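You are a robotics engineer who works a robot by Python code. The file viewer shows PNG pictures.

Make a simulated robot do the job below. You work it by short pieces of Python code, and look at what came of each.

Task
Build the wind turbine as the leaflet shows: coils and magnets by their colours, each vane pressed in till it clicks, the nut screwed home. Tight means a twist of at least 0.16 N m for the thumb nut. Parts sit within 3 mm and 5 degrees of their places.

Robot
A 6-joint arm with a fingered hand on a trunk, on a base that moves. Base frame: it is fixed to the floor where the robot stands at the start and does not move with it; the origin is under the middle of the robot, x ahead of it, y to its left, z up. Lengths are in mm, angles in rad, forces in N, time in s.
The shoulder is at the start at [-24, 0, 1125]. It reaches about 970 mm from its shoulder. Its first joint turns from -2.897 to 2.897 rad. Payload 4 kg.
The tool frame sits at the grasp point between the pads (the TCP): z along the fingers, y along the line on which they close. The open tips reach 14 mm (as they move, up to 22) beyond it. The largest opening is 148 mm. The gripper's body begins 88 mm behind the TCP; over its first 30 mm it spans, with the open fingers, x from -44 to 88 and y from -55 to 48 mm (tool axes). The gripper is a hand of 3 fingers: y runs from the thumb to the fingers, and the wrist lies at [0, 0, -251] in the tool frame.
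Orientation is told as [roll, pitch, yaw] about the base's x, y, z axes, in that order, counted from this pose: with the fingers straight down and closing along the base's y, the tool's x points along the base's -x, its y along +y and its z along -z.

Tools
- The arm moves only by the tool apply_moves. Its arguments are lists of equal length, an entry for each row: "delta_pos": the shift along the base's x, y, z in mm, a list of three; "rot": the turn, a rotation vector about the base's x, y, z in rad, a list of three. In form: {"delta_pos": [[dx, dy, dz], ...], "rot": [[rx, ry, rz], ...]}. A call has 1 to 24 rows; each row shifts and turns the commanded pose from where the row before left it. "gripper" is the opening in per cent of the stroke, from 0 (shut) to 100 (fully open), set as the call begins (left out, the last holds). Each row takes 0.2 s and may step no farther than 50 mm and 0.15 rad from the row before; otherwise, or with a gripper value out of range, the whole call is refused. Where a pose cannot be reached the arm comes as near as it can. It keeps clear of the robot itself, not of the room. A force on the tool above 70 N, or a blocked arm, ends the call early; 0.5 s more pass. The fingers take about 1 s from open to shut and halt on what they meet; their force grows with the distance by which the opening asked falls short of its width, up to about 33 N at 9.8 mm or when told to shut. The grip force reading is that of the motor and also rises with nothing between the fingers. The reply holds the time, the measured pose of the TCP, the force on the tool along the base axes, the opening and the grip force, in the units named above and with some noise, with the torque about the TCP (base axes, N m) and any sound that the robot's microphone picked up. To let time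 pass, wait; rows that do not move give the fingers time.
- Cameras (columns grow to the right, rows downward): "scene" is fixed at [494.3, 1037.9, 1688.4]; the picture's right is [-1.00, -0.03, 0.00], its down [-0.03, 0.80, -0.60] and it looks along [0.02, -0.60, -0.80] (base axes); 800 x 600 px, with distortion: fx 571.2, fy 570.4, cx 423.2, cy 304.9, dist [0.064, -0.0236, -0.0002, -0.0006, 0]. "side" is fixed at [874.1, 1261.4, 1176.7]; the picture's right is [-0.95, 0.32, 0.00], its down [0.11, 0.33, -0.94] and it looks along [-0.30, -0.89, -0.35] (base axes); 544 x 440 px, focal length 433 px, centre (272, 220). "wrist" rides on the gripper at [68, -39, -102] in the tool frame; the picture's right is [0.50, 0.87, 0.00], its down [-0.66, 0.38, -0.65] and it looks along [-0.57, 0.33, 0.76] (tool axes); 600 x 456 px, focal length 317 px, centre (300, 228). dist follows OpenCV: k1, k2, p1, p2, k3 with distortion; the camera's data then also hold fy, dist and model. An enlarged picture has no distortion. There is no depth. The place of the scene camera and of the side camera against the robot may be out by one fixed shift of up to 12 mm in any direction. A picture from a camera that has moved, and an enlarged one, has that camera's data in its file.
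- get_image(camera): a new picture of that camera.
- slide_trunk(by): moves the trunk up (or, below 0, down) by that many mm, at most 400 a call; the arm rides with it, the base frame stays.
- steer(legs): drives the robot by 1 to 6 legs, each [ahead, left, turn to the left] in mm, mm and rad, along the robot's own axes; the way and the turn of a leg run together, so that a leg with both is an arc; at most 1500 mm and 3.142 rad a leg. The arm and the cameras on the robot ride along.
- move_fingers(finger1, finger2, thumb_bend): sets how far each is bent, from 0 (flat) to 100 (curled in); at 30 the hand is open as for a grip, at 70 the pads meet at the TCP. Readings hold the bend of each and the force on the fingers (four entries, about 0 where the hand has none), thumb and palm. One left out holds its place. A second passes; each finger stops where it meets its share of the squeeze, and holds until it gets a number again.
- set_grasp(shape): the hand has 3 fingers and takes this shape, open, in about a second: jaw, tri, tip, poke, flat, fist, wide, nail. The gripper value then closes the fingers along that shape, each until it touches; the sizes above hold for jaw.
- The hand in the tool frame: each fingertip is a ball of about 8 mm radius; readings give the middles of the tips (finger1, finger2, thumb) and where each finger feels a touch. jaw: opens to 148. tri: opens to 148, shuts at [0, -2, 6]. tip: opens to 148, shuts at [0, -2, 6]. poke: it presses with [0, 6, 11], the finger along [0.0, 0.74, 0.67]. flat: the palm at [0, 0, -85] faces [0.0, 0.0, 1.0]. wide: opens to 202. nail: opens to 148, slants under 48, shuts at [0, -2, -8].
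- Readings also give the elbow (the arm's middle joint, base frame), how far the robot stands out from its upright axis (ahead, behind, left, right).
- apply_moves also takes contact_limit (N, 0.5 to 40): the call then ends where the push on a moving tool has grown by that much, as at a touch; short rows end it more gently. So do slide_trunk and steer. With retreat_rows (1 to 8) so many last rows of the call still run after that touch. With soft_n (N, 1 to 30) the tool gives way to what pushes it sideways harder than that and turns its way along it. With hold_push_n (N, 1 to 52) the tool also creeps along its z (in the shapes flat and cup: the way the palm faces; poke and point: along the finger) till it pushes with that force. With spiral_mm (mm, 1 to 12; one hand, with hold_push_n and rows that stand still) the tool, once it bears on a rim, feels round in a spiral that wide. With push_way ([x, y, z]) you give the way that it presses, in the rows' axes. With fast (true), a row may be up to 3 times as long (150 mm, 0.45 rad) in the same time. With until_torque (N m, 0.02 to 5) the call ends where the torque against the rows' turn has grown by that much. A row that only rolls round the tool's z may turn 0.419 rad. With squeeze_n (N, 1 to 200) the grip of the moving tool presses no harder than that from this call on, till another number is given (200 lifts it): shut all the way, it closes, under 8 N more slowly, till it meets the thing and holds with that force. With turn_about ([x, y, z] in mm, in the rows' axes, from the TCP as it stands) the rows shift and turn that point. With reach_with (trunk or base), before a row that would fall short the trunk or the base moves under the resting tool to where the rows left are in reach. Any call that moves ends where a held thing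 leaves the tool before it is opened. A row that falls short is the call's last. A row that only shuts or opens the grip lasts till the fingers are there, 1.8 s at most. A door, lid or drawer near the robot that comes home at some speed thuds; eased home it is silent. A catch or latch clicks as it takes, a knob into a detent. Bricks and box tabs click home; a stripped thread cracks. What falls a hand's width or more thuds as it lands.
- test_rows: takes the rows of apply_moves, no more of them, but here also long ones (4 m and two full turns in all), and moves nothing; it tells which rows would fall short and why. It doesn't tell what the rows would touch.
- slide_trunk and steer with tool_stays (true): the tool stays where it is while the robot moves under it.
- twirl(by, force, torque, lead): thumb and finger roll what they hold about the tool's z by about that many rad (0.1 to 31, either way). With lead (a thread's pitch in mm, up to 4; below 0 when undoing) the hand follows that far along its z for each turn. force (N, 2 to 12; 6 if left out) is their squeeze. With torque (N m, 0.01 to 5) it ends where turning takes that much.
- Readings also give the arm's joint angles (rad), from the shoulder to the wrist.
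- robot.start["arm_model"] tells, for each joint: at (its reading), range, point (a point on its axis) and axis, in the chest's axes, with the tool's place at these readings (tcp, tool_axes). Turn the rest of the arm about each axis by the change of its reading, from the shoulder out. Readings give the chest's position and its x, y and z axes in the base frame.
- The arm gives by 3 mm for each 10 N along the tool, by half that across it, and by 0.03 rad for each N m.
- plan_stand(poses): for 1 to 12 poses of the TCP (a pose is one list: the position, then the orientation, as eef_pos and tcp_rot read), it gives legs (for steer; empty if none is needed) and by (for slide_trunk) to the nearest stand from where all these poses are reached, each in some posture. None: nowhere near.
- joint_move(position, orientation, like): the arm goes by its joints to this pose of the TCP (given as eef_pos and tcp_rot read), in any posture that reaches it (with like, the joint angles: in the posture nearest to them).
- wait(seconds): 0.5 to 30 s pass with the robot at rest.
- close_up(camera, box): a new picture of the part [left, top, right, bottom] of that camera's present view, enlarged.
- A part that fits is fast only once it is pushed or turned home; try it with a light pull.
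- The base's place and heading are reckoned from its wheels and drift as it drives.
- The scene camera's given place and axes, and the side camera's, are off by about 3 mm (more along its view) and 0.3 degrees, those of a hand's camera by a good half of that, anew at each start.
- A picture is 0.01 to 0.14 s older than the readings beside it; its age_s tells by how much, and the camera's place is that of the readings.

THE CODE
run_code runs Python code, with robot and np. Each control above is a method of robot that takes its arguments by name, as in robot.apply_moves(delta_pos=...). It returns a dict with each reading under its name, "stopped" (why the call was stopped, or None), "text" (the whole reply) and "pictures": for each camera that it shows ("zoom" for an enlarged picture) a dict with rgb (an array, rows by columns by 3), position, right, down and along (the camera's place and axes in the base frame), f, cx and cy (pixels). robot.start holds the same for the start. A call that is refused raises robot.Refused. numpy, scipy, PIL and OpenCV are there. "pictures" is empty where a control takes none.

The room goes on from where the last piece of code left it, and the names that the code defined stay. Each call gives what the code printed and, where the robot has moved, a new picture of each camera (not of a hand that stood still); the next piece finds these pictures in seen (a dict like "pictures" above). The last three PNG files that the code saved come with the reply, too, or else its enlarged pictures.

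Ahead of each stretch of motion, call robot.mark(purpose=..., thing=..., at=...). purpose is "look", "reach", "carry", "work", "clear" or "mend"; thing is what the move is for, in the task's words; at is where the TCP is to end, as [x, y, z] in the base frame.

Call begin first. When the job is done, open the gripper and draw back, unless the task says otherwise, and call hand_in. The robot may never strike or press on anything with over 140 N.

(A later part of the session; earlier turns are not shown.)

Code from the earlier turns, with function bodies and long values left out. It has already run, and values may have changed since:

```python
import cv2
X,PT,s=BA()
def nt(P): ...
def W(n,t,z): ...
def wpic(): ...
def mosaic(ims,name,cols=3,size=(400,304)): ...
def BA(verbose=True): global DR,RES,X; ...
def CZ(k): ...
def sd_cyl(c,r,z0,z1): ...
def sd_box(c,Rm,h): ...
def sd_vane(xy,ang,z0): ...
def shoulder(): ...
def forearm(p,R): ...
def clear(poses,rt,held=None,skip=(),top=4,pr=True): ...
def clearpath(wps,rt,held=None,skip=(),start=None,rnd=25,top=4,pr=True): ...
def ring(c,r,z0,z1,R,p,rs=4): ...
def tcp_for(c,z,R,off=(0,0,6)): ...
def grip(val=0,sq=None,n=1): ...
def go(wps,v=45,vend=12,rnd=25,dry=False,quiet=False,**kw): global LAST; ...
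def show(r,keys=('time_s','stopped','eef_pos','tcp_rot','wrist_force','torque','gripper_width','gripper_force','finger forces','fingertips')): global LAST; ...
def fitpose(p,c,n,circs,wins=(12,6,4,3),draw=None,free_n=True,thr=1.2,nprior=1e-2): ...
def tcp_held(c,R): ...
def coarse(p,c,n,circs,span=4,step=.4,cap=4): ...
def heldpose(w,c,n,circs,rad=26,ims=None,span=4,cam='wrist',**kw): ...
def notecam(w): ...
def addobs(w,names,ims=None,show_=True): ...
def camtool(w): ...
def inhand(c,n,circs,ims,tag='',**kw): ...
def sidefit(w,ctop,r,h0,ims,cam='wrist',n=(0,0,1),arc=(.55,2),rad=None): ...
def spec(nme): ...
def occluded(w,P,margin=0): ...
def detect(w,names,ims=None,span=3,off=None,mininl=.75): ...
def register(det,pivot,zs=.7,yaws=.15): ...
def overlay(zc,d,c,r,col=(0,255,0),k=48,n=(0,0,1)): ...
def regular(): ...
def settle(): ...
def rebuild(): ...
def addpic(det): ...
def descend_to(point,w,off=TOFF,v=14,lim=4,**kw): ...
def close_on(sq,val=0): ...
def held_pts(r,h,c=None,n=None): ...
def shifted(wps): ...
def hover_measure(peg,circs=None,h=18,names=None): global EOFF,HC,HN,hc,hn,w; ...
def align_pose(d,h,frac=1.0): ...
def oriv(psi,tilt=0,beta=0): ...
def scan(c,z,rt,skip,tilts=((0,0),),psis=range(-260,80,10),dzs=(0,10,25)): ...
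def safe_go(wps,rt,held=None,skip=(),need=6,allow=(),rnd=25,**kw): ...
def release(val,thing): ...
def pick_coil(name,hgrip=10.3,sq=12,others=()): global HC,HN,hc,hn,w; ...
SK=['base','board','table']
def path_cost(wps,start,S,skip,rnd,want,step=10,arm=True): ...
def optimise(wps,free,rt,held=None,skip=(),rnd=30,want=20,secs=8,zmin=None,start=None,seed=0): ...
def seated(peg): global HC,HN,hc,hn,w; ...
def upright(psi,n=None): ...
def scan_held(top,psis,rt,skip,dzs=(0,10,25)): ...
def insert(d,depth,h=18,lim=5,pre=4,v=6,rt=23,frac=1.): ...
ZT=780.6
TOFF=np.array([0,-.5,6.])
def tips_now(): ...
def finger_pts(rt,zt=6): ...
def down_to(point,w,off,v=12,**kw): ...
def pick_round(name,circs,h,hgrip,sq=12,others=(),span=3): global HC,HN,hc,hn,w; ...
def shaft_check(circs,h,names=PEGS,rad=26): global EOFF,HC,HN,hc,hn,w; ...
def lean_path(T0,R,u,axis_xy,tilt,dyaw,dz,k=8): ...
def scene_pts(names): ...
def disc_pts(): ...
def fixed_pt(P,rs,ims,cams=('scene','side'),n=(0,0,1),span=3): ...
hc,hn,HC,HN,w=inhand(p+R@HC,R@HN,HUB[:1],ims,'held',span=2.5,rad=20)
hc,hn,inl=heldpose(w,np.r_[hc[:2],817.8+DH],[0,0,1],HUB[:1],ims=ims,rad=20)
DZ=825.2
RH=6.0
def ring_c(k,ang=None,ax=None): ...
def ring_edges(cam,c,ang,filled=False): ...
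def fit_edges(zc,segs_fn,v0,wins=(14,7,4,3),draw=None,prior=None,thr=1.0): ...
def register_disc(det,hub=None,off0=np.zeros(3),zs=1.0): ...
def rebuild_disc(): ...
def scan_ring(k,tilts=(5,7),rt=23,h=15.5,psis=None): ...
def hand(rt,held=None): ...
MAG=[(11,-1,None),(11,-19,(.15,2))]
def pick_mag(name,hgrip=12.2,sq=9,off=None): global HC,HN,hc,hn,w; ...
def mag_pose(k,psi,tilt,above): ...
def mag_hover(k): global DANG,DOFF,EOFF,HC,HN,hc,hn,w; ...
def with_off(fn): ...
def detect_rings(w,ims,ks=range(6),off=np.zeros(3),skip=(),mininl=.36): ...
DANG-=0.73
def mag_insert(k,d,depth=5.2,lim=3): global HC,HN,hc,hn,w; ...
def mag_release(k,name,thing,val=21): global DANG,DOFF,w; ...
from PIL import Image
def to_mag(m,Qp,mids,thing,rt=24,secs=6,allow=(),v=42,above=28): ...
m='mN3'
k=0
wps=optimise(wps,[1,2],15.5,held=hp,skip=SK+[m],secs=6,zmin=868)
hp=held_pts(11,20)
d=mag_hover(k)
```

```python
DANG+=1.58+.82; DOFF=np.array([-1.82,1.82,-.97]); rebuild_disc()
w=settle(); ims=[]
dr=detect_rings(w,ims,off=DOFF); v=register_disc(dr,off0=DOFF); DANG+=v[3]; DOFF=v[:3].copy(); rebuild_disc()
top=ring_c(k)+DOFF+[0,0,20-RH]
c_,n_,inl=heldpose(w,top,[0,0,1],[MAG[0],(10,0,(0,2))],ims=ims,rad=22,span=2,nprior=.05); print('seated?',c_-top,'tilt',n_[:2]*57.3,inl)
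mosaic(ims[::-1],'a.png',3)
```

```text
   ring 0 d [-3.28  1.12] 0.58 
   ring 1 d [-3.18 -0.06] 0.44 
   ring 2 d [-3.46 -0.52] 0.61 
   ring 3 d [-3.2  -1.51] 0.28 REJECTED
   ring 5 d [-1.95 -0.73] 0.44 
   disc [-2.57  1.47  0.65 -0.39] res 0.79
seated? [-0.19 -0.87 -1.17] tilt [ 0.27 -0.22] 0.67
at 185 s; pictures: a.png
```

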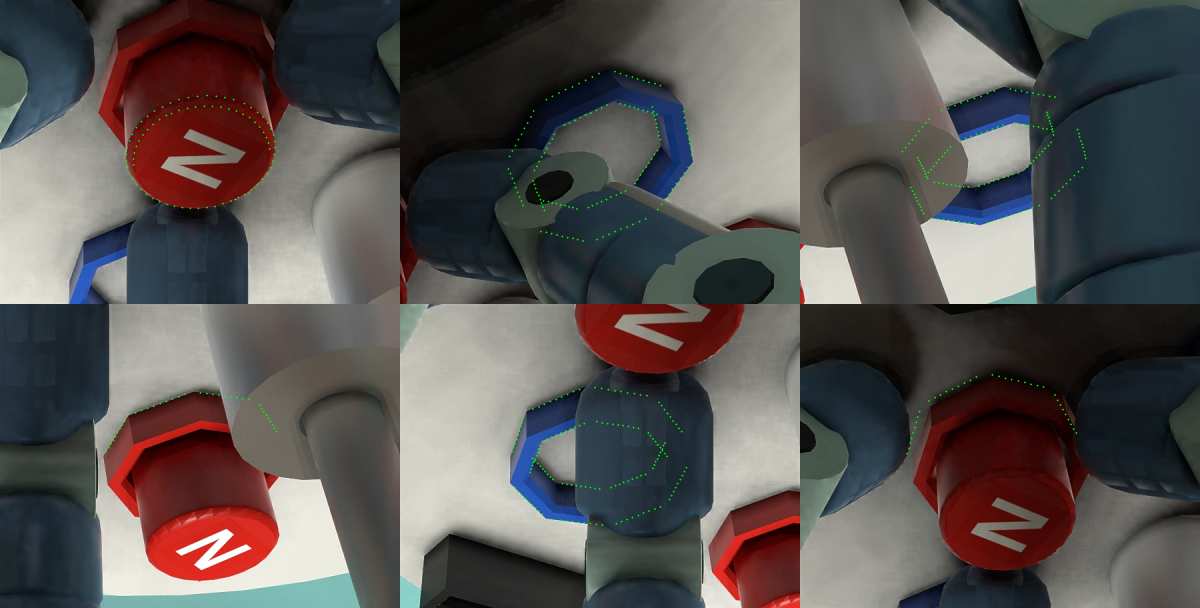

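```python
for i in range(4):
    w=wpic(); print(w['position'], camtool(w)[0], w.get('age_s'))
s0=robot.start['pictures']['scene']; s1=robot.get_image(camera='scene')['pictures']['scene']
a=s0['rgb'][250:375,235:375]; b=s1['rgb'][250:375,235:375]
im=np.hstack([a,b,np.clip(128+(a.astype(int)-b)*2,0,255).astype(np.uint8)])
Image.fromarray(cv2.resize(im,None,fx=3,fy=3,interpolation=cv2.INTER_CUBIC)).save('a.png')
```

```text
[765.3 507.1 940.9] [729.29 430.23 843.97] 0.029
[765.3 507.1 940.9] [729.29 430.23 843.97] 0.029
[765.3 507.1 940.9] [729.29 430.23 843.97] 0.029
[765.3 507.1 940.9] [729.29 430.23 843.97] 0.029
at 185 s; pictures: a.png
```

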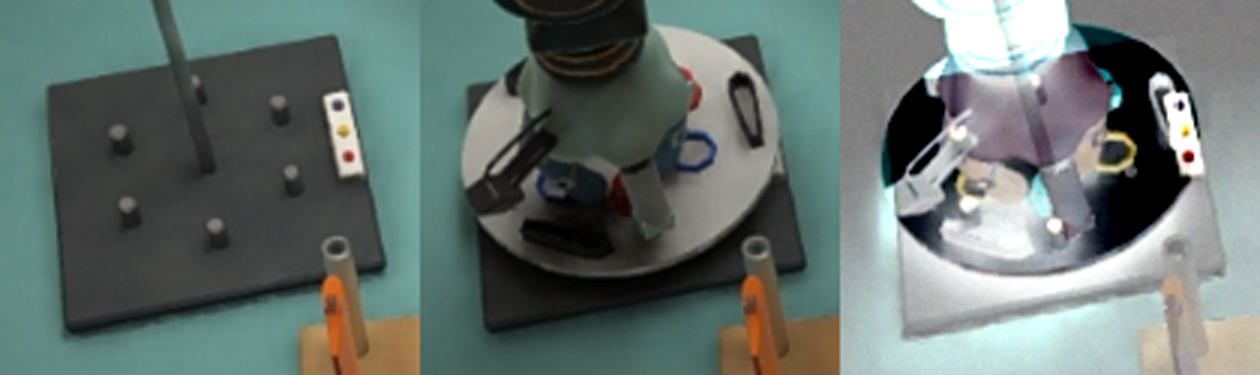

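```python
DOFF=np.array([-1.0,1.2,-.9]); DANG=109.2; rebuild_disc()
for k in (1,3,5): print(k,[(a,b,d,e) for a,b,c,d,e in scan_ring(k,tilts=(6,))[:8]])
def place_clear(k,psi):
    Q=oriv(psi,6,DANG+60*k+180); return clear([(tcp_for(ring_c(k),DZ+14,Q)+[0,0,dz],Q) for dz in (0,12,30)],23,skip=['ring%d'%k,'disc','base','table'],top=5)
for k,psi in ((1,-125),(1,-95),(1,-65),(1,-5),(3,-125),(3,-5),(5,-115)): print(k,psi); place_clear(k,psi)
for psi in (-76,):
    Qp=oriv(psi,6,DANG+60+180+(psi+125)); print(Qp[:,2]); clear([(tcp_for(PT['mS3'],ZT+13+dz,Qp),Qp) for dz in (0,30,60)],25,skip=SK+['mS3'])
```

```text
1 [(4.7, -5, 'shaft', 'palm'), (4.7, -125, 'shaft', 'palm'), (4.2, 0, 'shaft', 'palm'), (4.2, -10, 'shaft', 'palm'), (4.2, -120, 'shaft', 'palm'), (4.2, -130, 'shaft', 'palm'), (3.7, -240, 'shaft', 'cam'), (3.6, 5, 'mN1', 'th')]
3 [(4.7, -5, 'shaft', 'palm'), (4.7, -125, 'shaft', 'palm'), (4.2, 0, 'shaft', 'palm'), (4.2, -10, 'shaft', 'palm'), (4.2, -130, 'shaft', 'palm'), (4.2, -240, 'shaft', 'palm'), (3.7, -120, 'shaft', 'cam'), (3.6, 5, 'mN2', 'f2')]
5 [(4.7, -5, 'shaft', 'palm'), (4.7, -125, 'shaft', 'palm'), (4.2, -10, 'shaft', 'palm'), (4.2, -120, 'shaft', 'palm'), (4.2, -130, 'shaft', 'palm'), (4.2, -240, 'shaft', 'palm'), (3.7, 0, 'shaft', 'cam'), (3.6, -115, 'mN3', 'th')]
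1 -125
clear [('shaft', (4.7, 'palm', [780, 191, 875])), ('mN3', (6.0, 'f1', [780, 191, 845])), ('mN1', (6.1, 'f2', [780, 191, 845])), ('hub', (6.9, 'f1', [780, 191, 845])), ('ring2', (7.4, 'f2', [780, 191, 845]))] reach 547 547
1 -95
clear [('sock1', (0.5, 'th', [780, 191, 845])), ('mN1', (1.6, 'f2', [780, 191, 845])), ('mN3', (1.6, 'f1', [780, 191, 845])), ('shaft', (4.7, 'palm', [780, 191, 875])), ('ring0', (5.1, 'f1', [780, 191, 845]))] reach 547 547
1 -65
clear [('sock1', (-2.2, 'th', [780, 191, 845])), ('hub', (1.4, 'f2', [780, 191, 845])), ('shaft', (4.6, 'f2', [780, 191, 845])), ('ring0', (10.4, 'f1', [780, 191, 845])), ('mN1', (10.7, 'f2', [780, 191, 845]))] reach 547 547
1 -5
clear [('shaft', (4.7, 'palm', [780, 191, 875])), ('mN3', (6.0, 'f2', [780, 191, 845])), ('mN1', (6.1, 'th', [780, 191, 845])), ('hub', (6.9, 'f2', [780, 191, 845])), ('ring2', (7.4, 'th', [780, 191, 845]))] reach 547 547
3 -125
clear [('shaft', (4.7, 'palm', [827, 122, 875])), ('mN1', (6.0, 'th', [827, 122, 845])), ('mN2', (6.1, 'f1', [827, 122, 845])), ('hub', (6.9, 'th', [827, 122, 845])), ('ring4', (7.4, 'f1', [827, 122, 845]))] reach 645 646
3 -5
clear [('shaft', (4.7, 'palm', [827, 122, 875])), ('mN1', (6.0, 'f1', [827, 122, 845])), ('mN2', (6.1, 'f2', [827, 122, 845])), ('hub', (6.9, 'f1', [827, 122, 845])), ('ring4', (7.4, 'f2', [827, 122, 845]))] reach 645 646
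5 -115
clear [('mN2', (3.0, 'f2', [864, 197, 845])), ('mN3', (3.0, 'th', [864, 197, 845])), ('shaft', (4.7, 'palm', [864, 197, 875])), ('ring0', (5.8, 'th', [864, 197, 845])), ('ring4', (6.4, 'f2', [864, 197, 845]))] reach 673 673
[ 0.08  0.06 -0.99]
clear [('v3', (28.7, 'th', [886, 593, 860])), ('v3h', (35.4, 'th', [886, 593, 800])), ('v2', (83.3, 'palm', [886, 593, 800])), ('v2h', (95.6, 'th', [886, 593, 800]))] reach 697 701
at 185 s; pictures: none, as the robot has not moved
```

```python
m='mS3'; Qp=oriv(-76,6,DANG+60+180+49)
r=to_mag(m,Qp,[(W(845,285,890),oriv(-140)),(W(880,440,880),oriv(-105,3,38))],'blue magnet',allow=('sock0',),above=29)
assert not r['stopped']
pick_mag(m,13.2,9)
```

```text
opt 103 482 -> 472 [[817, 225, 872, -151], [845, 353, 875, -122], [859, 427, 868, -109], [881, 592, 846, -76], [883, 593, 828, -76]]
clear [('mN3', (0.5, 'f1', [817, 223, 849])), ('ring0', (0.6, 'f1', [817, 222, 844])), ('disc', (1.9, 'th', [817, 222, 844])), ('ring1', (3.5, 'f2', [817, 222, 844])), ('shaft', (7.8, 'palm', [817, 222, 844])), ('ring5', (7.8, 'f1', [817, 222, 844]))] reach 599 695
time_s=188.3 | stopped=None | eef_pos=[694.5, 804.2, 826.7] | tcp_rot=[0.089, 0.041, -1.322] | wrist_force=[-0.4, -0.2, 0.4] | torque=[-0.03, 0.01, 0.0] | gripper_width=32.3 | gripper_force=0.2 | finger forces=[0.0, 0.0, 0.0, 0.0, 0.0, 0.0] | fingertips=[[22.8, 11.3, 5.0], [-20.9, 12.7, 5.8], [0.1, -25.1, 6.0]]
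   err [ 0.05 -3.78 -1.54] [-0.2   0.34  0.15]
mS3 [697.17 807.49 799.07] [-0.94  0.91 -1.32] 0.7
Traceback (most recent call last):
  File "code121", line 4, in <module>
    pick_mag(m,13.2,9)
    ~~~~~~~~^^^^^^^^^^
  File "code99", line 7, in pick_mag
    assert inl>.7 and np.linalg.norm(hc-P)<5
           ^^^^^^^^^^^^^^^^^^^^^^^^^^^^^^^^^
AssertionError
at 188 s; pictures: scene, wrist, side, 913_zoom.png
```

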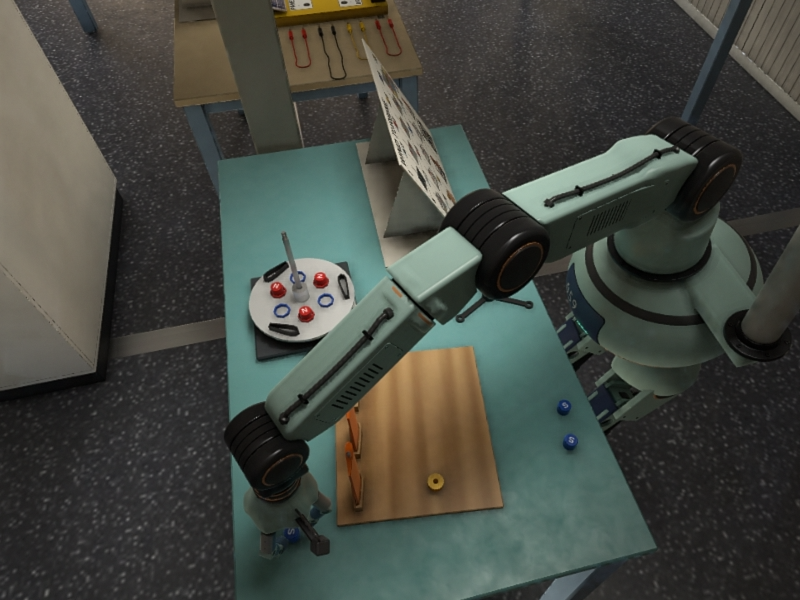

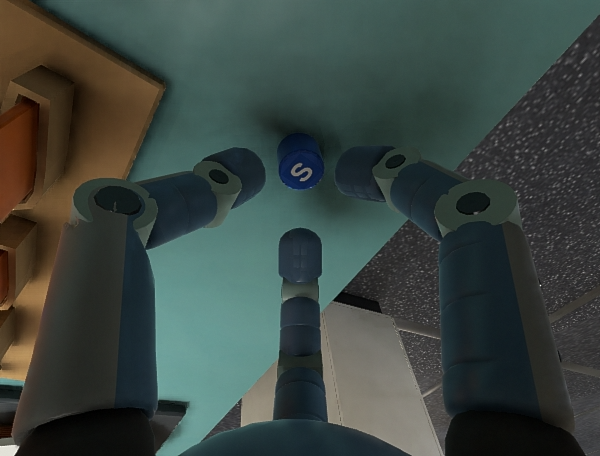

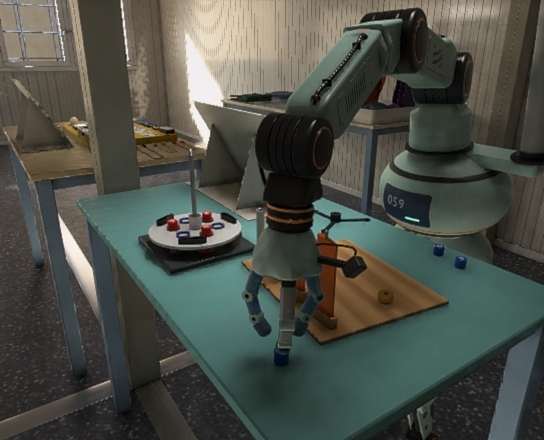

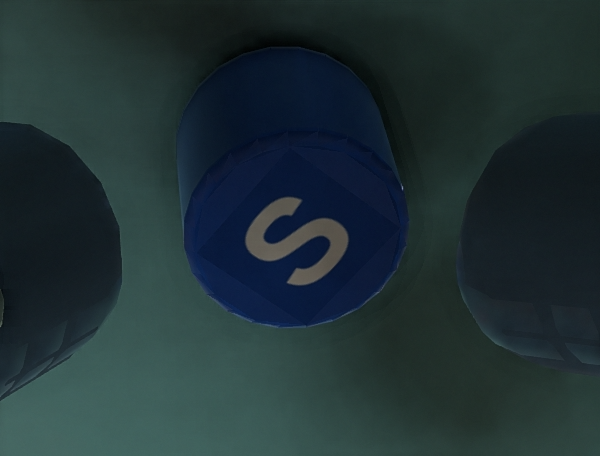

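```python
def pick_mag(name,hgrip=12.2,sq=9,off=None):
    global hc,hn,HC,HN,w
    w=settle(); notecam(w); ims=[]; P=PT[name]+(DOFF*[1,1,0] if off is None else off)
    hc,hn,inl=heldpose(w,P,[0,0,1],MAG,ims=ims,free_n=False,span=4,rad=22); print(name,hc,hc-PT[name],inl)
    assert inl>.55 and np.linalg.norm(hc-P)<5
    r=descend_to(hc-[0,0,20-hgrip],w,off=TOFF); assert not r['stopped']
    r=close_on(sq)
    hc,hn,HC,HN,w=inhand(hc,[0,0,1],MAG,ims,'gripped',span=3,rad=22,nprior=.3); mosaic(ims,'a.png',3)
pick_mag(m,13.2,9)
```

```text
mS3 [697.18 807.48 799.03] [-0.93  0.9  -1.35] 0.7
time_s=189.3 | stopped=None | eef_pos=[698.1, 807.6, 798.0] | tcp_rot=[0.089, 0.041, -1.322] | wrist_force=[-0.2, -0.5, 0.2] | torque=[0.01, 0.03, -0.01] | gripper_width=32.3 | gripper_force=0.1 | finger forces=[0.0, 0.0, 0.1, 0.0, 0.0, 0.0] | fingertips=[[22.8, 11.3, 5.0], [-20.9, 12.7, 5.8], [0.1, -25.1, 6.0]]
   err [ 1.16 -2.85 -0.04] [-0.2   0.34  0.15]
time_s=190.4 | stopped=None | eef_pos=[698.1, 807.5, 797.7] | tcp_rot=[0.09, 0.04, -1.32] | wrist_force=[0.0, 0.5, -0.7] | torque=[0.01, 0.01, 0.01] | gripper_width=16.7 | gripper_force=6.0 | finger forces=[6.8, 7.7, 0.0, 0.1, 7.4, 0.0] | fingertips=[[13.7, 7.6, 6.1], [-14.6, 8.7, 5.9], [0.5, -16.6, 5.3]]
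   >> ['mean force: [-0.26, 0.03, 0.18]', 'touch: [[8.5, 4.7, 6.2], [-8.6, 6.2, 6.3], [0.1, -11.6, 5.5]]']
gripped [697.36 806.86 800.67] tilt [-1.31 -1.29] 0.94 tool [-0.4   0.04 -2.86] [1.49 3.62]
at 190 s; pictures: scene, wrist, side, a.png
```

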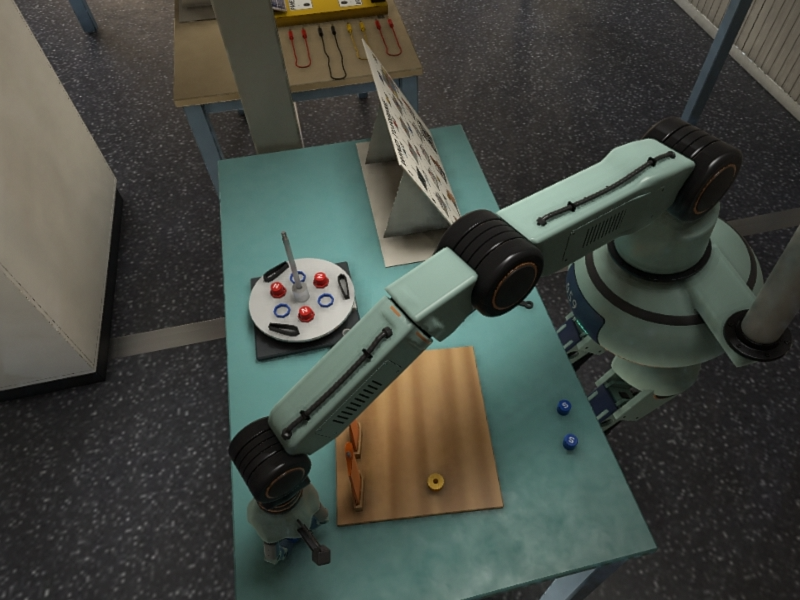

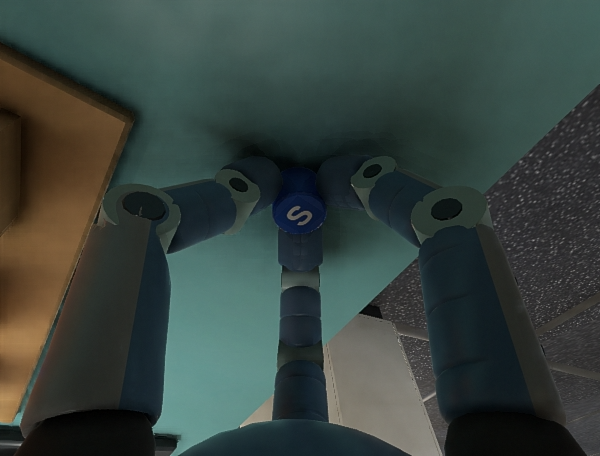

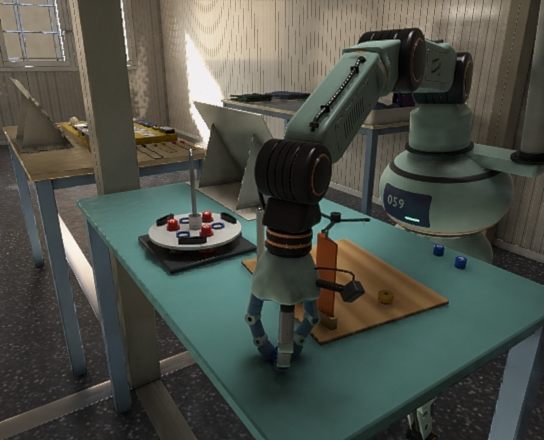

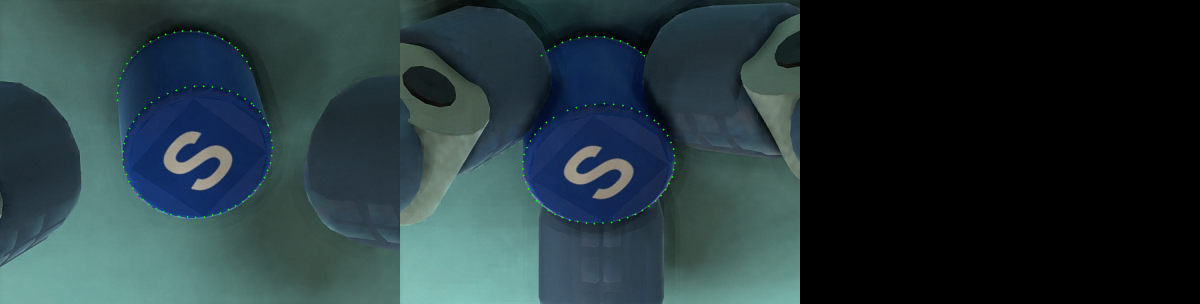

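```python
k=1; p,R=camtool(wpic()); hp=held_pts(11,20)
hov,Q=mag_pose(k,-125,6,9); print(nt(hov))
wps=[(p+[0,0,50],R),(W(865,400,882),oriv(-100,3,20)),(W(805,262,890),Q),(hov-Q[:,2]*20,Q),(hov,Q)]
wps=optimise(wps,[1,2],15.5,held=hp,skip=SK+[m],secs=8,zmin=872)
robot.mark(purpose='carry',thing='blue magnet',at=(hov-[0,0,14]).tolist())
r=safe_go(wps,15.5,held=hp,skip=SK+[m],need=3,v=38,vend=4)
d=mag_hover(k)
```

```text
[779.86 193.05 856.46]
opt 138 902 -> 872 [[886, 594, 848, -76], [863, 366, 903, -94], [792, 247, 890, -116], [778, 194, 876, -125], [780, 193, 856, -125]]
clear [('shaft', (5.3, 'palm', [780, 193, 856])), ('ring1', (7.9, 'held', [780, 193, 856])), ('hub', (12.8, 'f1', [780, 193, 856])), ('disc', (13.9, 'held', [780, 193, 856])), ('mN3', (14.2, 'f1', [780, 193, 856])), ('mN1', (16.0, 'f2', [780, 193, 856]))] reach 545 703
time_s=194.1 | stopped=None | eef_pos=[700.8, 393.3, 856.5] | tcp_rot=[0.095, 0.039, -2.172] | wrist_force=[-0.4, 0.0, -0.8] | torque=[-0.01, 0.0, -0.03] | gripper_width=17.5 | gripper_force=6.1 | finger forces=[6.5, 7.0, 0.1, 0.0, 6.6, 0.0] | fingertips=[[13.7, 7.6, 6.1], [-14.6, 8.7, 5.9], [0.5, -16.6, 5.3]]
   >> ['touch: [[9.8, 6.1, 4.9], [-8.1, 6.0, 5.9], [-0.4, -11.4, 5.7]]']
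   err [ 0.37 -2.34 -0.17] [-0.16  0.15  0.44]
held [701.68 393.27 857.9 ] tilt [-1.75 -0.08] 0.92 tool [-0.43  0.46 -2.89] [1.27 4.08]
   ring 0 d [-0.8   2.05] 1.0 
   ring 1 d [-3.13  2.51] 0.28 REJECTED
   ring 2 d [-3.67  1.79] 0.31 REJECTED
   ring 4 d [-1.29  2.16] 0.96 
   ring 5 d [-1.13  1.95] 0.93 
   disc [-0.77  1.76 -1.55 -0.16] res 0.04
to ring top [-0.86 -0.38 -8.26] rings seen 3
at 194 s; pictures: scene, wrist, side, a.png
```

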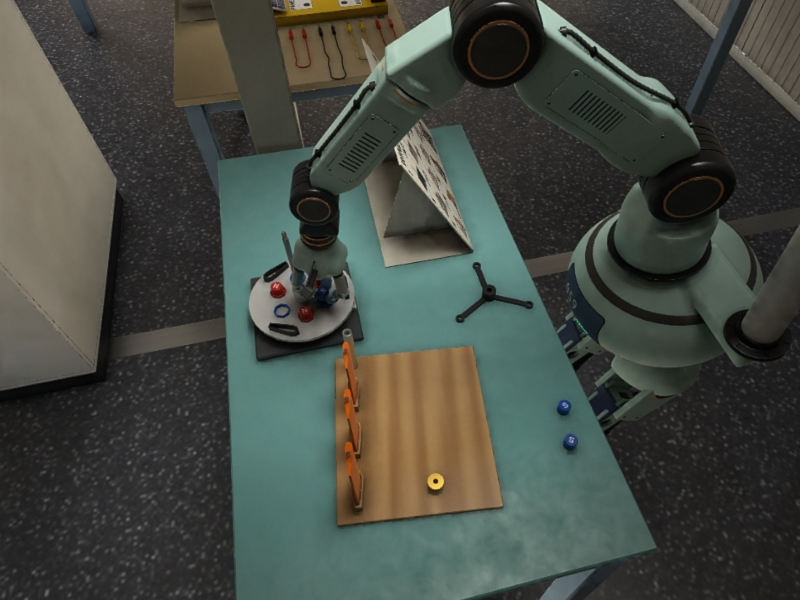

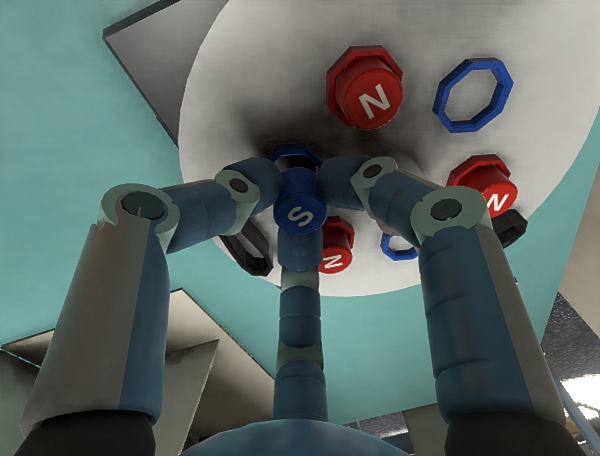

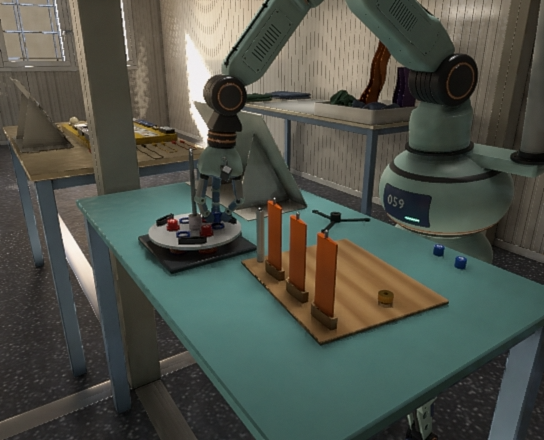

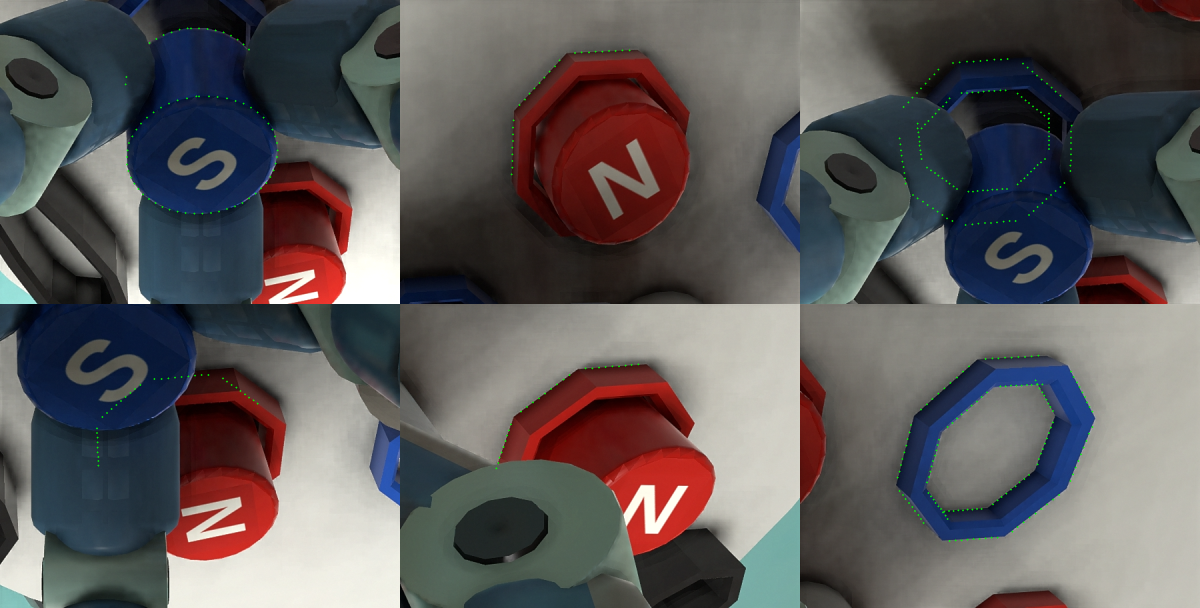

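```python
e=mag_insert(k,d,depth=5.0)
```

```text
time_s=195.8 | stopped=stopped in row 4: the force on the tool changed by as much as was asked; the commanded pose now lies on the row's line, as far along as the tool got | eef_pos=[699.6, 393.8, 843.6] | tcp_rot=[0.093, 0.039, -2.172] | wrist_force=[-0.6, -1.1, 3.1] | torque=[0.05, 0.07, 0.02] | gripper_width=16.0 | gripper_force=8.1 | finger forces=[7.7, 7.8, 0.0, 0.0, 11.6, 0.0] | fingertips=[[13.7, 7.6, 6.1], [-14.6, 8.7, 5.9], [0.5, -16.6, 5.3]]
   >> ['touch: [[8.9, 5.7, 6.3], [-9.1, 6.3, 6.3], [-0.7, -11.3, 8.1]]', "stopped in row 4: the force on the tool changed by as much as was asked; the commanded pose now lies on the row's line, as far along as the tool got"]
   err [0. 0. 0.] [0. 0. 0.]
down [700.06 391.71 846.94] tilt [-2.44  0.41] 0.85 tool [-0.58  0.66 -2.66] [1.12 3.22]
   ring 0 d [-0.94 -0.01] 1.0 
   ring 1 d [-3.28  2.08] 0.2 REJECTED
   ring 2 d [-0.87 -1.01] 0.58 
   ring 4 d [ 0.26 -2.16] 0.67 
   ring 5 d [ 0.68 -1.31] 0.58 
   disc [-1.23  0.1   0.1  -0.52] res 0.68
magnet bottom - ring top [-0.14 -0.11 -4.35]
at 196 s; pictures: scene, wrist, side, a.png
```

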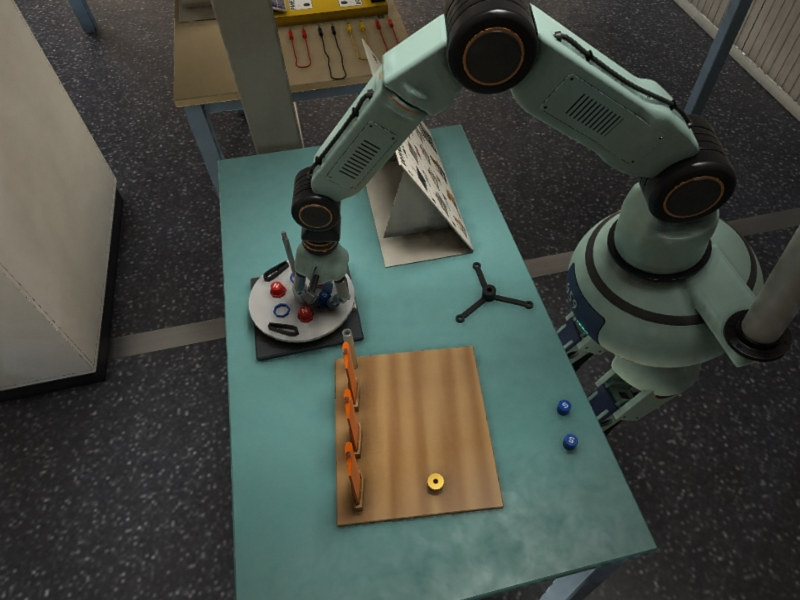

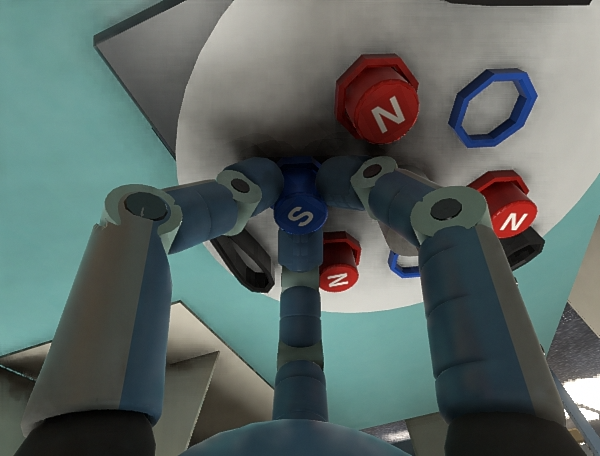

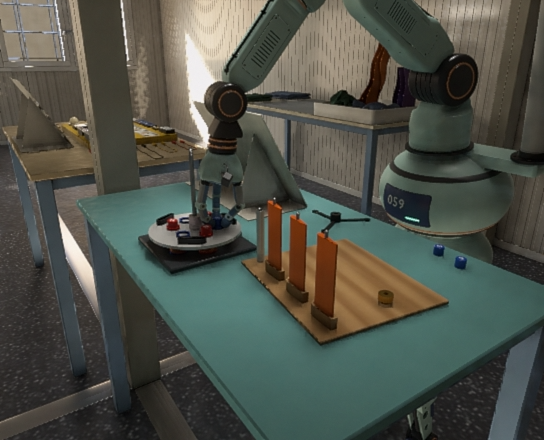

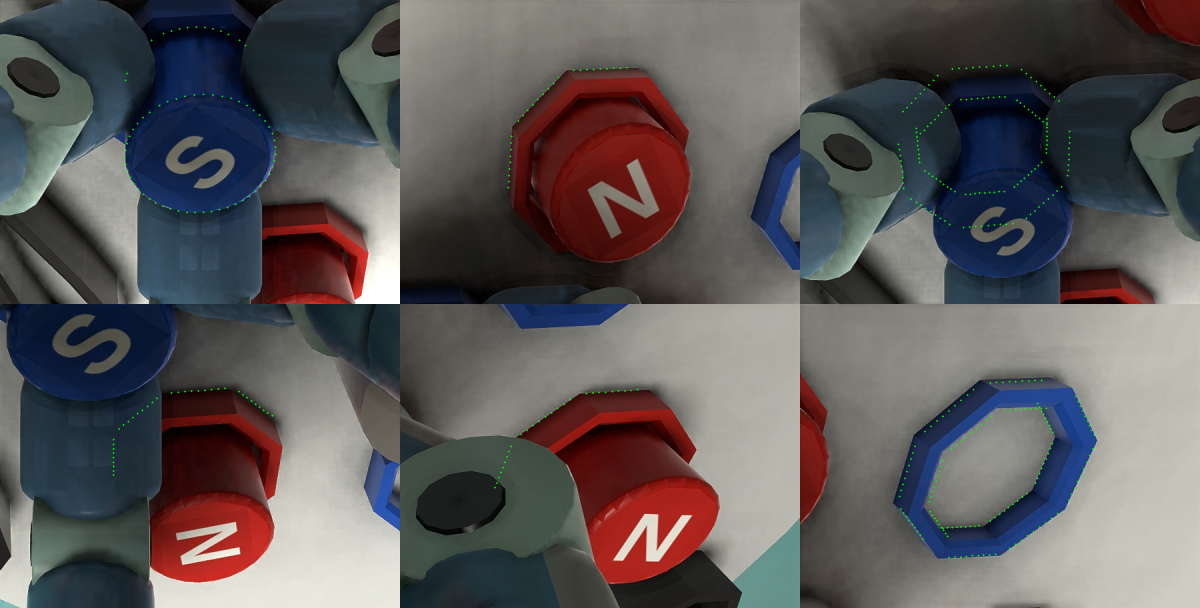

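```python
mag_release(k,m,'blue magnet')
```

```text
time_s=197.1 | stopped=None | wrist_force=[0.1, 0.8, 0.7] | gripper_width=30.6 | finger forces=[0.0, 0.0, 0.1, 0.1, 0.0, 0.0]
   >> ['mean force: [-0.32, -0.19, 1.45]']
   ring 0 d [-1.87  1.84] 1.0 
   ring 1 d [-1.99  2.27] 0.89 
   ring 2 d [-1.7   2.54] 0.61 
   ring 3 d [-2.71  2.36] 0.49 
   ring 5 d [-2.32  1.58] 0.9 
   disc [-1.77  1.3  -2.53 -0.26] res 0.41
seated? [ 0.12 -0.16 -0.32] tilt [-0.38  0.04] 0.75
at 197 s; pictures: scene, wrist, side, a.png
```

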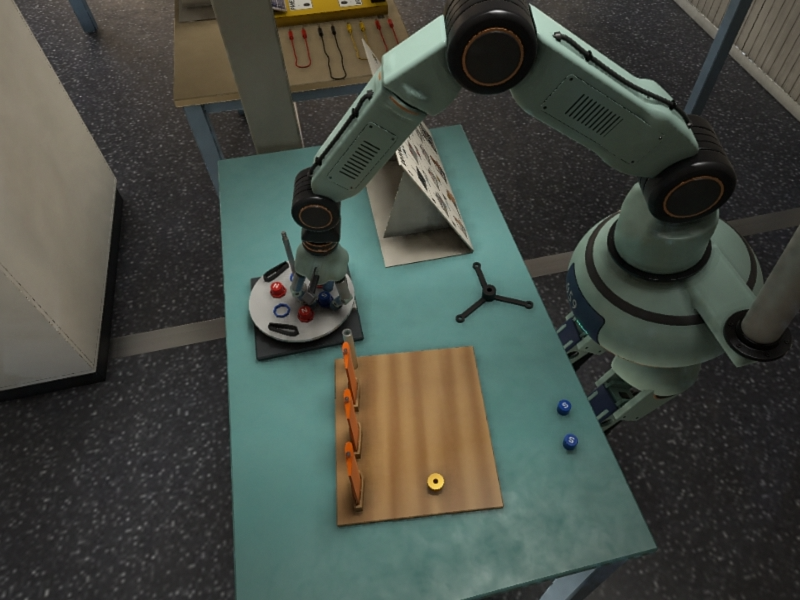

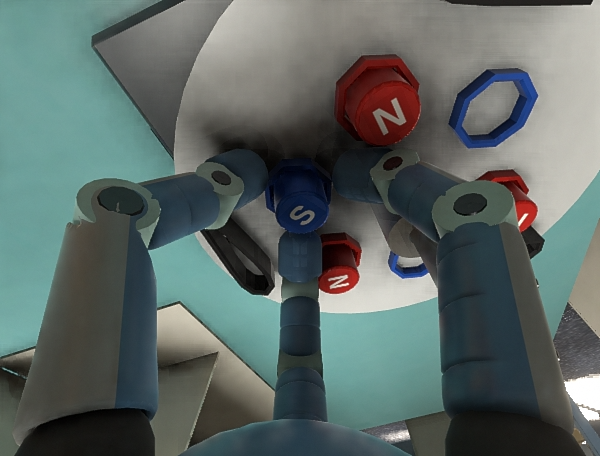

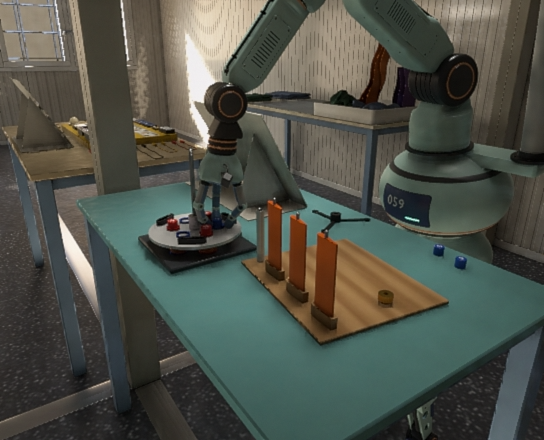

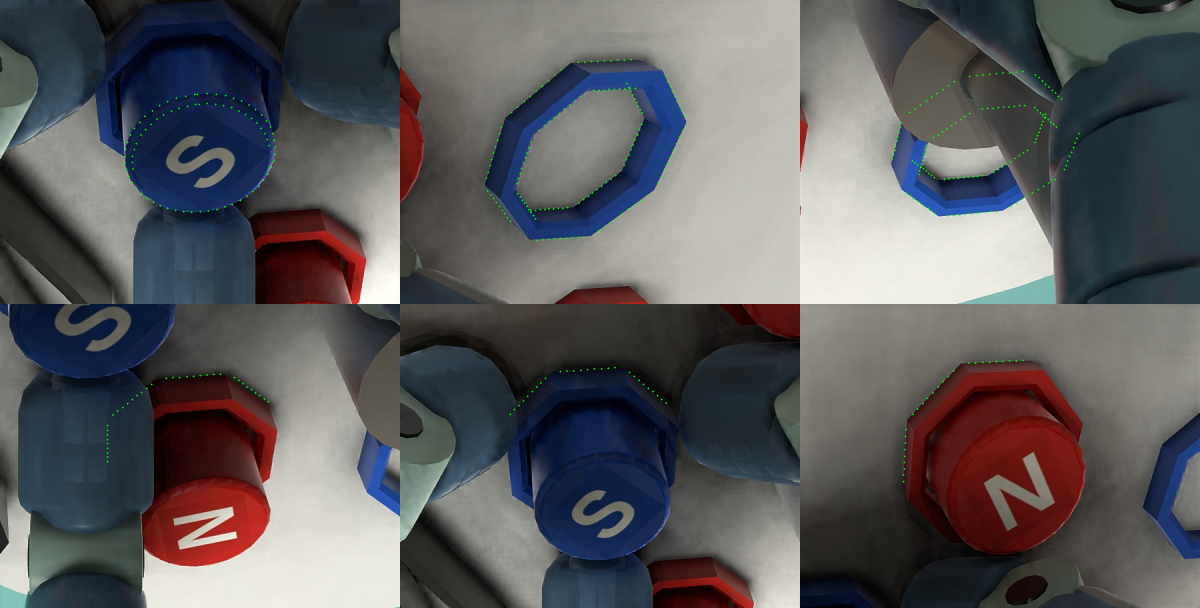

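```python
DOFF=np.array([-1.0,1.2,-1.2]); rebuild_disc()
m='mS2'; Qp=oriv(-55,4,DANG+180+180-50)
tg=tcp_for(PT[m]+DOFF,ZT+12.5,Qp); print(clear([(tg,Qp)],24,skip=SK+[m]))
r=to_mag(m,Qp,[(W(715,215,890),oriv(-115,3,350)),(W(540,440,875),oriv(-75,2,40))],'blue magnet',allow=('sock1',),above=29)
assert not r['stopped']
pick_mag(m,12.8,9)
```

```text
clear [('mS1', (34.2, 'th', [422, 555, 799])), ('nut', (183.8, 'f2', [422, 555, 799])), ('sp', (271.6, 'f2', [422, 555, 799])), ('v2h', (293.2, 'f2', [422, 555, 799]))] reach 309 309
[('mS1', (34.2, 'th', [422, 555, 799])), ('nut', (183.8, 'f2', [422, 555, 799])), ('sp', (271.6, 'f2', [422, 555, 799])), ('v2h', (293.2, 'f2', [422, 555, 799]))]
opt 119 652 -> 641 [[777, 196, 869, -124], [695, 253, 882, -109], [541, 419, 860, -78], [419, 552, 846, -55], [420, 553, 828, -55]]
clear [('disc', (-1.2, 'th', [779, 194, 841])), ('ring1', (-0.5, 'f2', [779, 194, 841])), ('mN3', (2.2, 'f1', [779, 194, 841])), ('mS3', (2.4, 'f2', [778, 195, 852])), ('ring0', (4.1, 'f1', [779, 194, 841])), ('shaft', (6.2, 'palm', [779, 194, 841]))] reach 296 547
NOT MOVED [('mN3', (2.2, 'f1', [779, 194, 841]))]
Traceback (most recent call last):
  File "code126", line 4, in <module>
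    r=to_mag(m,Qp,[(W(715,215,890),oriv(-115,3,350)),(W(540,440,875),oriv(-75,2,40))],'blue magnet',allow=('sock1',),above=29)
  File "code113", line 8, in to_mag
    return safe_go(wps,rt,skip=SK+[m],need=3,allow=(last,'ring%d'%kk,'disc')+tuple(allow),v=v,vend=6,gripper=23,rnd=28)
  File "code48", line 6, in safe_go
    if bad: print('NOT MOVED',bad); raise RuntimeError('too near')
                                    ^^^^^^^^^^^^^^^^^^^^^^^^^^^^^^
RuntimeError: too near
at 197 s; pictures: none, as the robot has not moved
```

```python
r=to_mag(m,Qp,[(W(695,253,882),oriv(-109,3,350)),(W(541,419,862),oriv(-78,2,40))],'blue magnet',allow=('sock1','mN3'),above=29,secs=2)
assert not r['stopped']
pick_mag(m,12.8,9)
```

```text
opt 36 641 -> 641 [[777, 196, 869, -124], [704, 249, 880, -114], [537, 426, 860, -72], [419, 552, 846, -55], [420, 553, 828, -55]]
clear [('disc', (-1.2, 'th', [779, 194, 841])), ('ring1', (-0.5, 'f2', [779, 194, 841])), ('mN3', (2.2, 'f1', [779, 194, 841])), ('mS3', (2.4, 'f2', [778, 195, 852])), ('ring0', (4.1, 'f1', [779, 194, 841])), ('shaft', (6.2, 'palm', [779, 194, 841]))] reach 296 547
time_s=200.6 | stopped=None | eef_pos=[257.3, 645.6, 829.3] | tcp_rot=[0.064, 0.027, -0.963] | wrist_force=[-0.9, -0.6, 0.8] | torque=[0.01, 0.0, 0.03] | gripper_width=33.0 | gripper_force=0.0 | finger forces=[0.0, 0.1, 0.0, 0.1, 0.1, 0.0] | fingertips=[[20.5, 12.3, 5.9], [-20.6, 13.4, 6.2], [-0.3, -25.0, 5.8]]
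   err [-1.21  0.78 -1.57] [-0.05 -0.04 -0.23]
mS2 [259.45 645.5  800.41] [-1.6  -0.17  0.05] 0.9
time_s=201.6 | stopped=None | eef_pos=[261.8, 645.5, 798.4] | tcp_rot=[0.063, 0.033, -0.963] | wrist_force=[0.4, -1.1, -0.1] | torque=[0.03, 0.05, -0.01] | gripper_width=33.0 | gripper_force=0.1 | finger forces=[0.0, 0.1, 0.0, 0.0, 0.0, 0.0] | fingertips=[[20.5, 12.3, 5.9], [-20.6, 13.4, 6.2], [-0.3, -25.0, 5.8]]
   err [ 0.04 -1.18 -2.72] [ 0.2   0.2  -0.23]
time_s=203.0 | stopped=None | eef_pos=[261.7, 645.6, 798.6] | tcp_rot=[0.063, 0.034, -0.963] | wrist_force=[0.0, -0.9, -0.5] | torque=[0.01, 0.01, -0.02] | gripper_width=16.5 | gripper_force=6.2 | finger forces=[7.1, 5.4, 0.1, 0.0, 7.2, 0.0] | fingertips=[[14.0, 9.5, 6.9], [-12.2, 7.0, 5.9], [-0.1, -17.8, 5.5]]
   >> ['mean force: [0.11, 0.17, 0.13]', 'touch: [[9.7, 4.9, 6.4], [-6.8, 5.0, 5.5], [-0.3, -12.7, 5.6]]']
gripped [260.97 647.4  800.29] tilt [-0.74  0.08] 0.93 tool [ 1.88 -0.9  -0.99] [2.38 3.11]
at 203 s; pictures: scene, wrist, side, a.png
```

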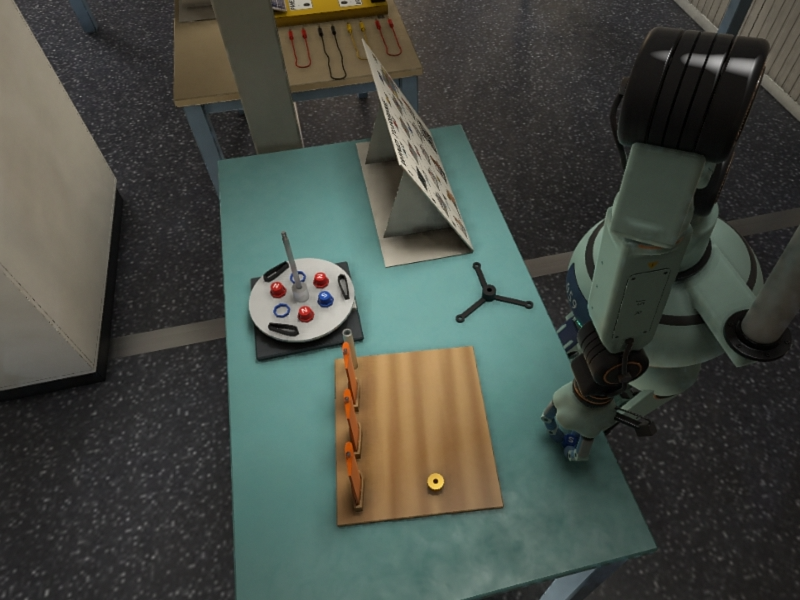

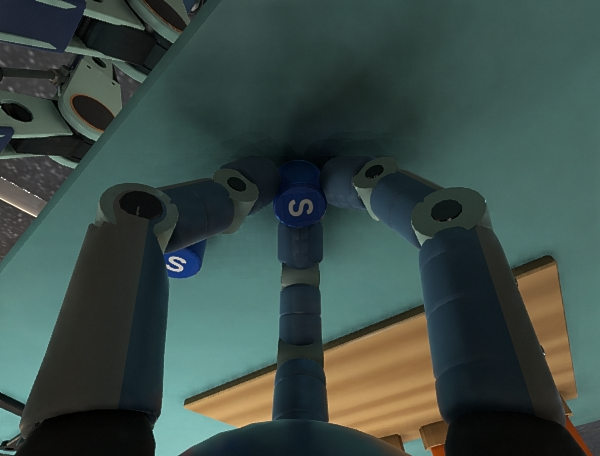

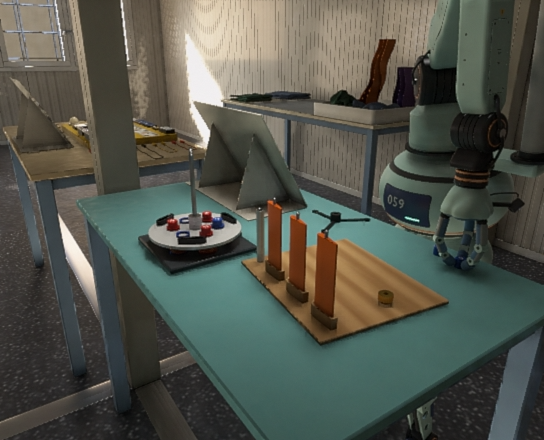

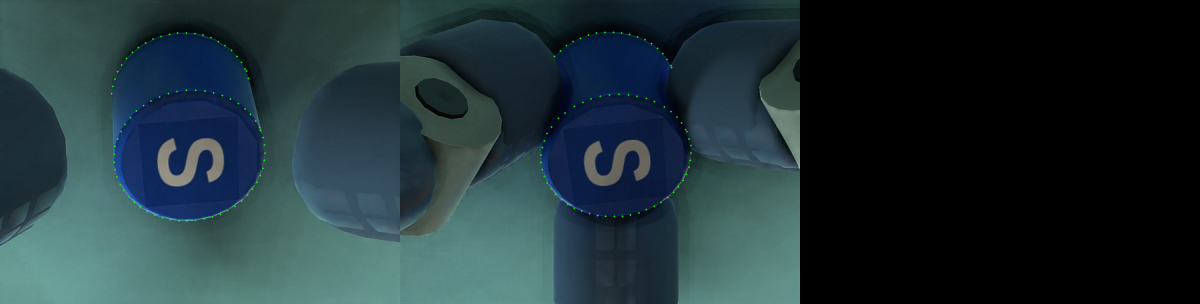

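```python
k=3; p,R=camtool(wpic()); hp=held_pts(11,20)
hov,Q=mag_pose(k,-5,6,9); print(nt(hov))
wps=[(p+[0,0,45],R),(W(680,245,870),oriv(-25,2,60)),(W(775,105,888),Q),(hov-Q[:,2]*20,Q),(hov,Q)]
wps=optimise(wps,[1,2],15.5,held=hp,skip=SK+[m],secs=9,zmin=862)
robot.mark(purpose='carry',thing='blue magnet',at=(hov-[0,0,14]).tolist())
r=safe_go(wps,15.5,held=hp,skip=SK+[m],need=3,v=40,vend=4,rnd=30)
d=mag_hover(k)
```

```text
[827.74 123.07 858.01]
opt 124 775 -> 717 [[425, 554, 844, -55], [695, 234, 877, -14], [787, 85, 889, -13], [828, 121, 878, -5], [828, 123, 858, -5]]
clear [('shaft', (3.5, 'palm', [828, 123, 858])), ('ring3', (7.5, 'held', [828, 123, 858])), ('hub', (10.4, 'f1', [828, 123, 858])), ('mN2', (13.5, 'f2', [828, 123, 858])), ('disc', (13.5, 'held', [828, 123, 858])), ('mN1', (16.4, 'f1', [828, 123, 858]))] reach 297 645
time_s=207.6 | stopped=None | eef_pos=[764.6, 338.1, 857.0] | tcp_rot=[0.095, 0.045, -0.091] | wrist_force=[0.5, 0.1, 0.0] | torque=[-0.03, -0.01, 0.03] | gripper_width=16.4 | gripper_force=6.4 | finger forces=[7.9, 4.2, 0.1, 0.0, 8.4, 0.0] | fingertips=[[14.8, 8.1, 7.1], [-12.3, 7.4, 6.1], [-0.1, -17.8, 5.5]]
   >> ['touch: [[11.5, 5.1, 6.0], [-6.8, 5.3, 5.8], [0.2, -11.3, 5.8]]']
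   err [ 0.02  0.07 -2.83] [-0.04  0.17 -0.33]
held [763.96 335.71 858.09] tilt [-0.65 -3.77] 0.8 tool [ 1.59 -1.08 -0.9 ] [3.01 1.63]
   ring 0 d [-0.37 -0.47] 0.92 
   ring 1 d [-0.33 -0.3 ] 1.0 
   ring 2 d [-0.52 -0.16] 1.0 
   ring 3 d [-0.69 -0.26] 0.46 
   ring 4 d [-0.6   1.35] 0.37 
   disc [-0.32  0.41 -1.86  0.23] res 0.91
to ring top [ 0.45  0.03 -8.79] rings seen 5
at 208 s; pictures: scene, wrist, side, a.png
```

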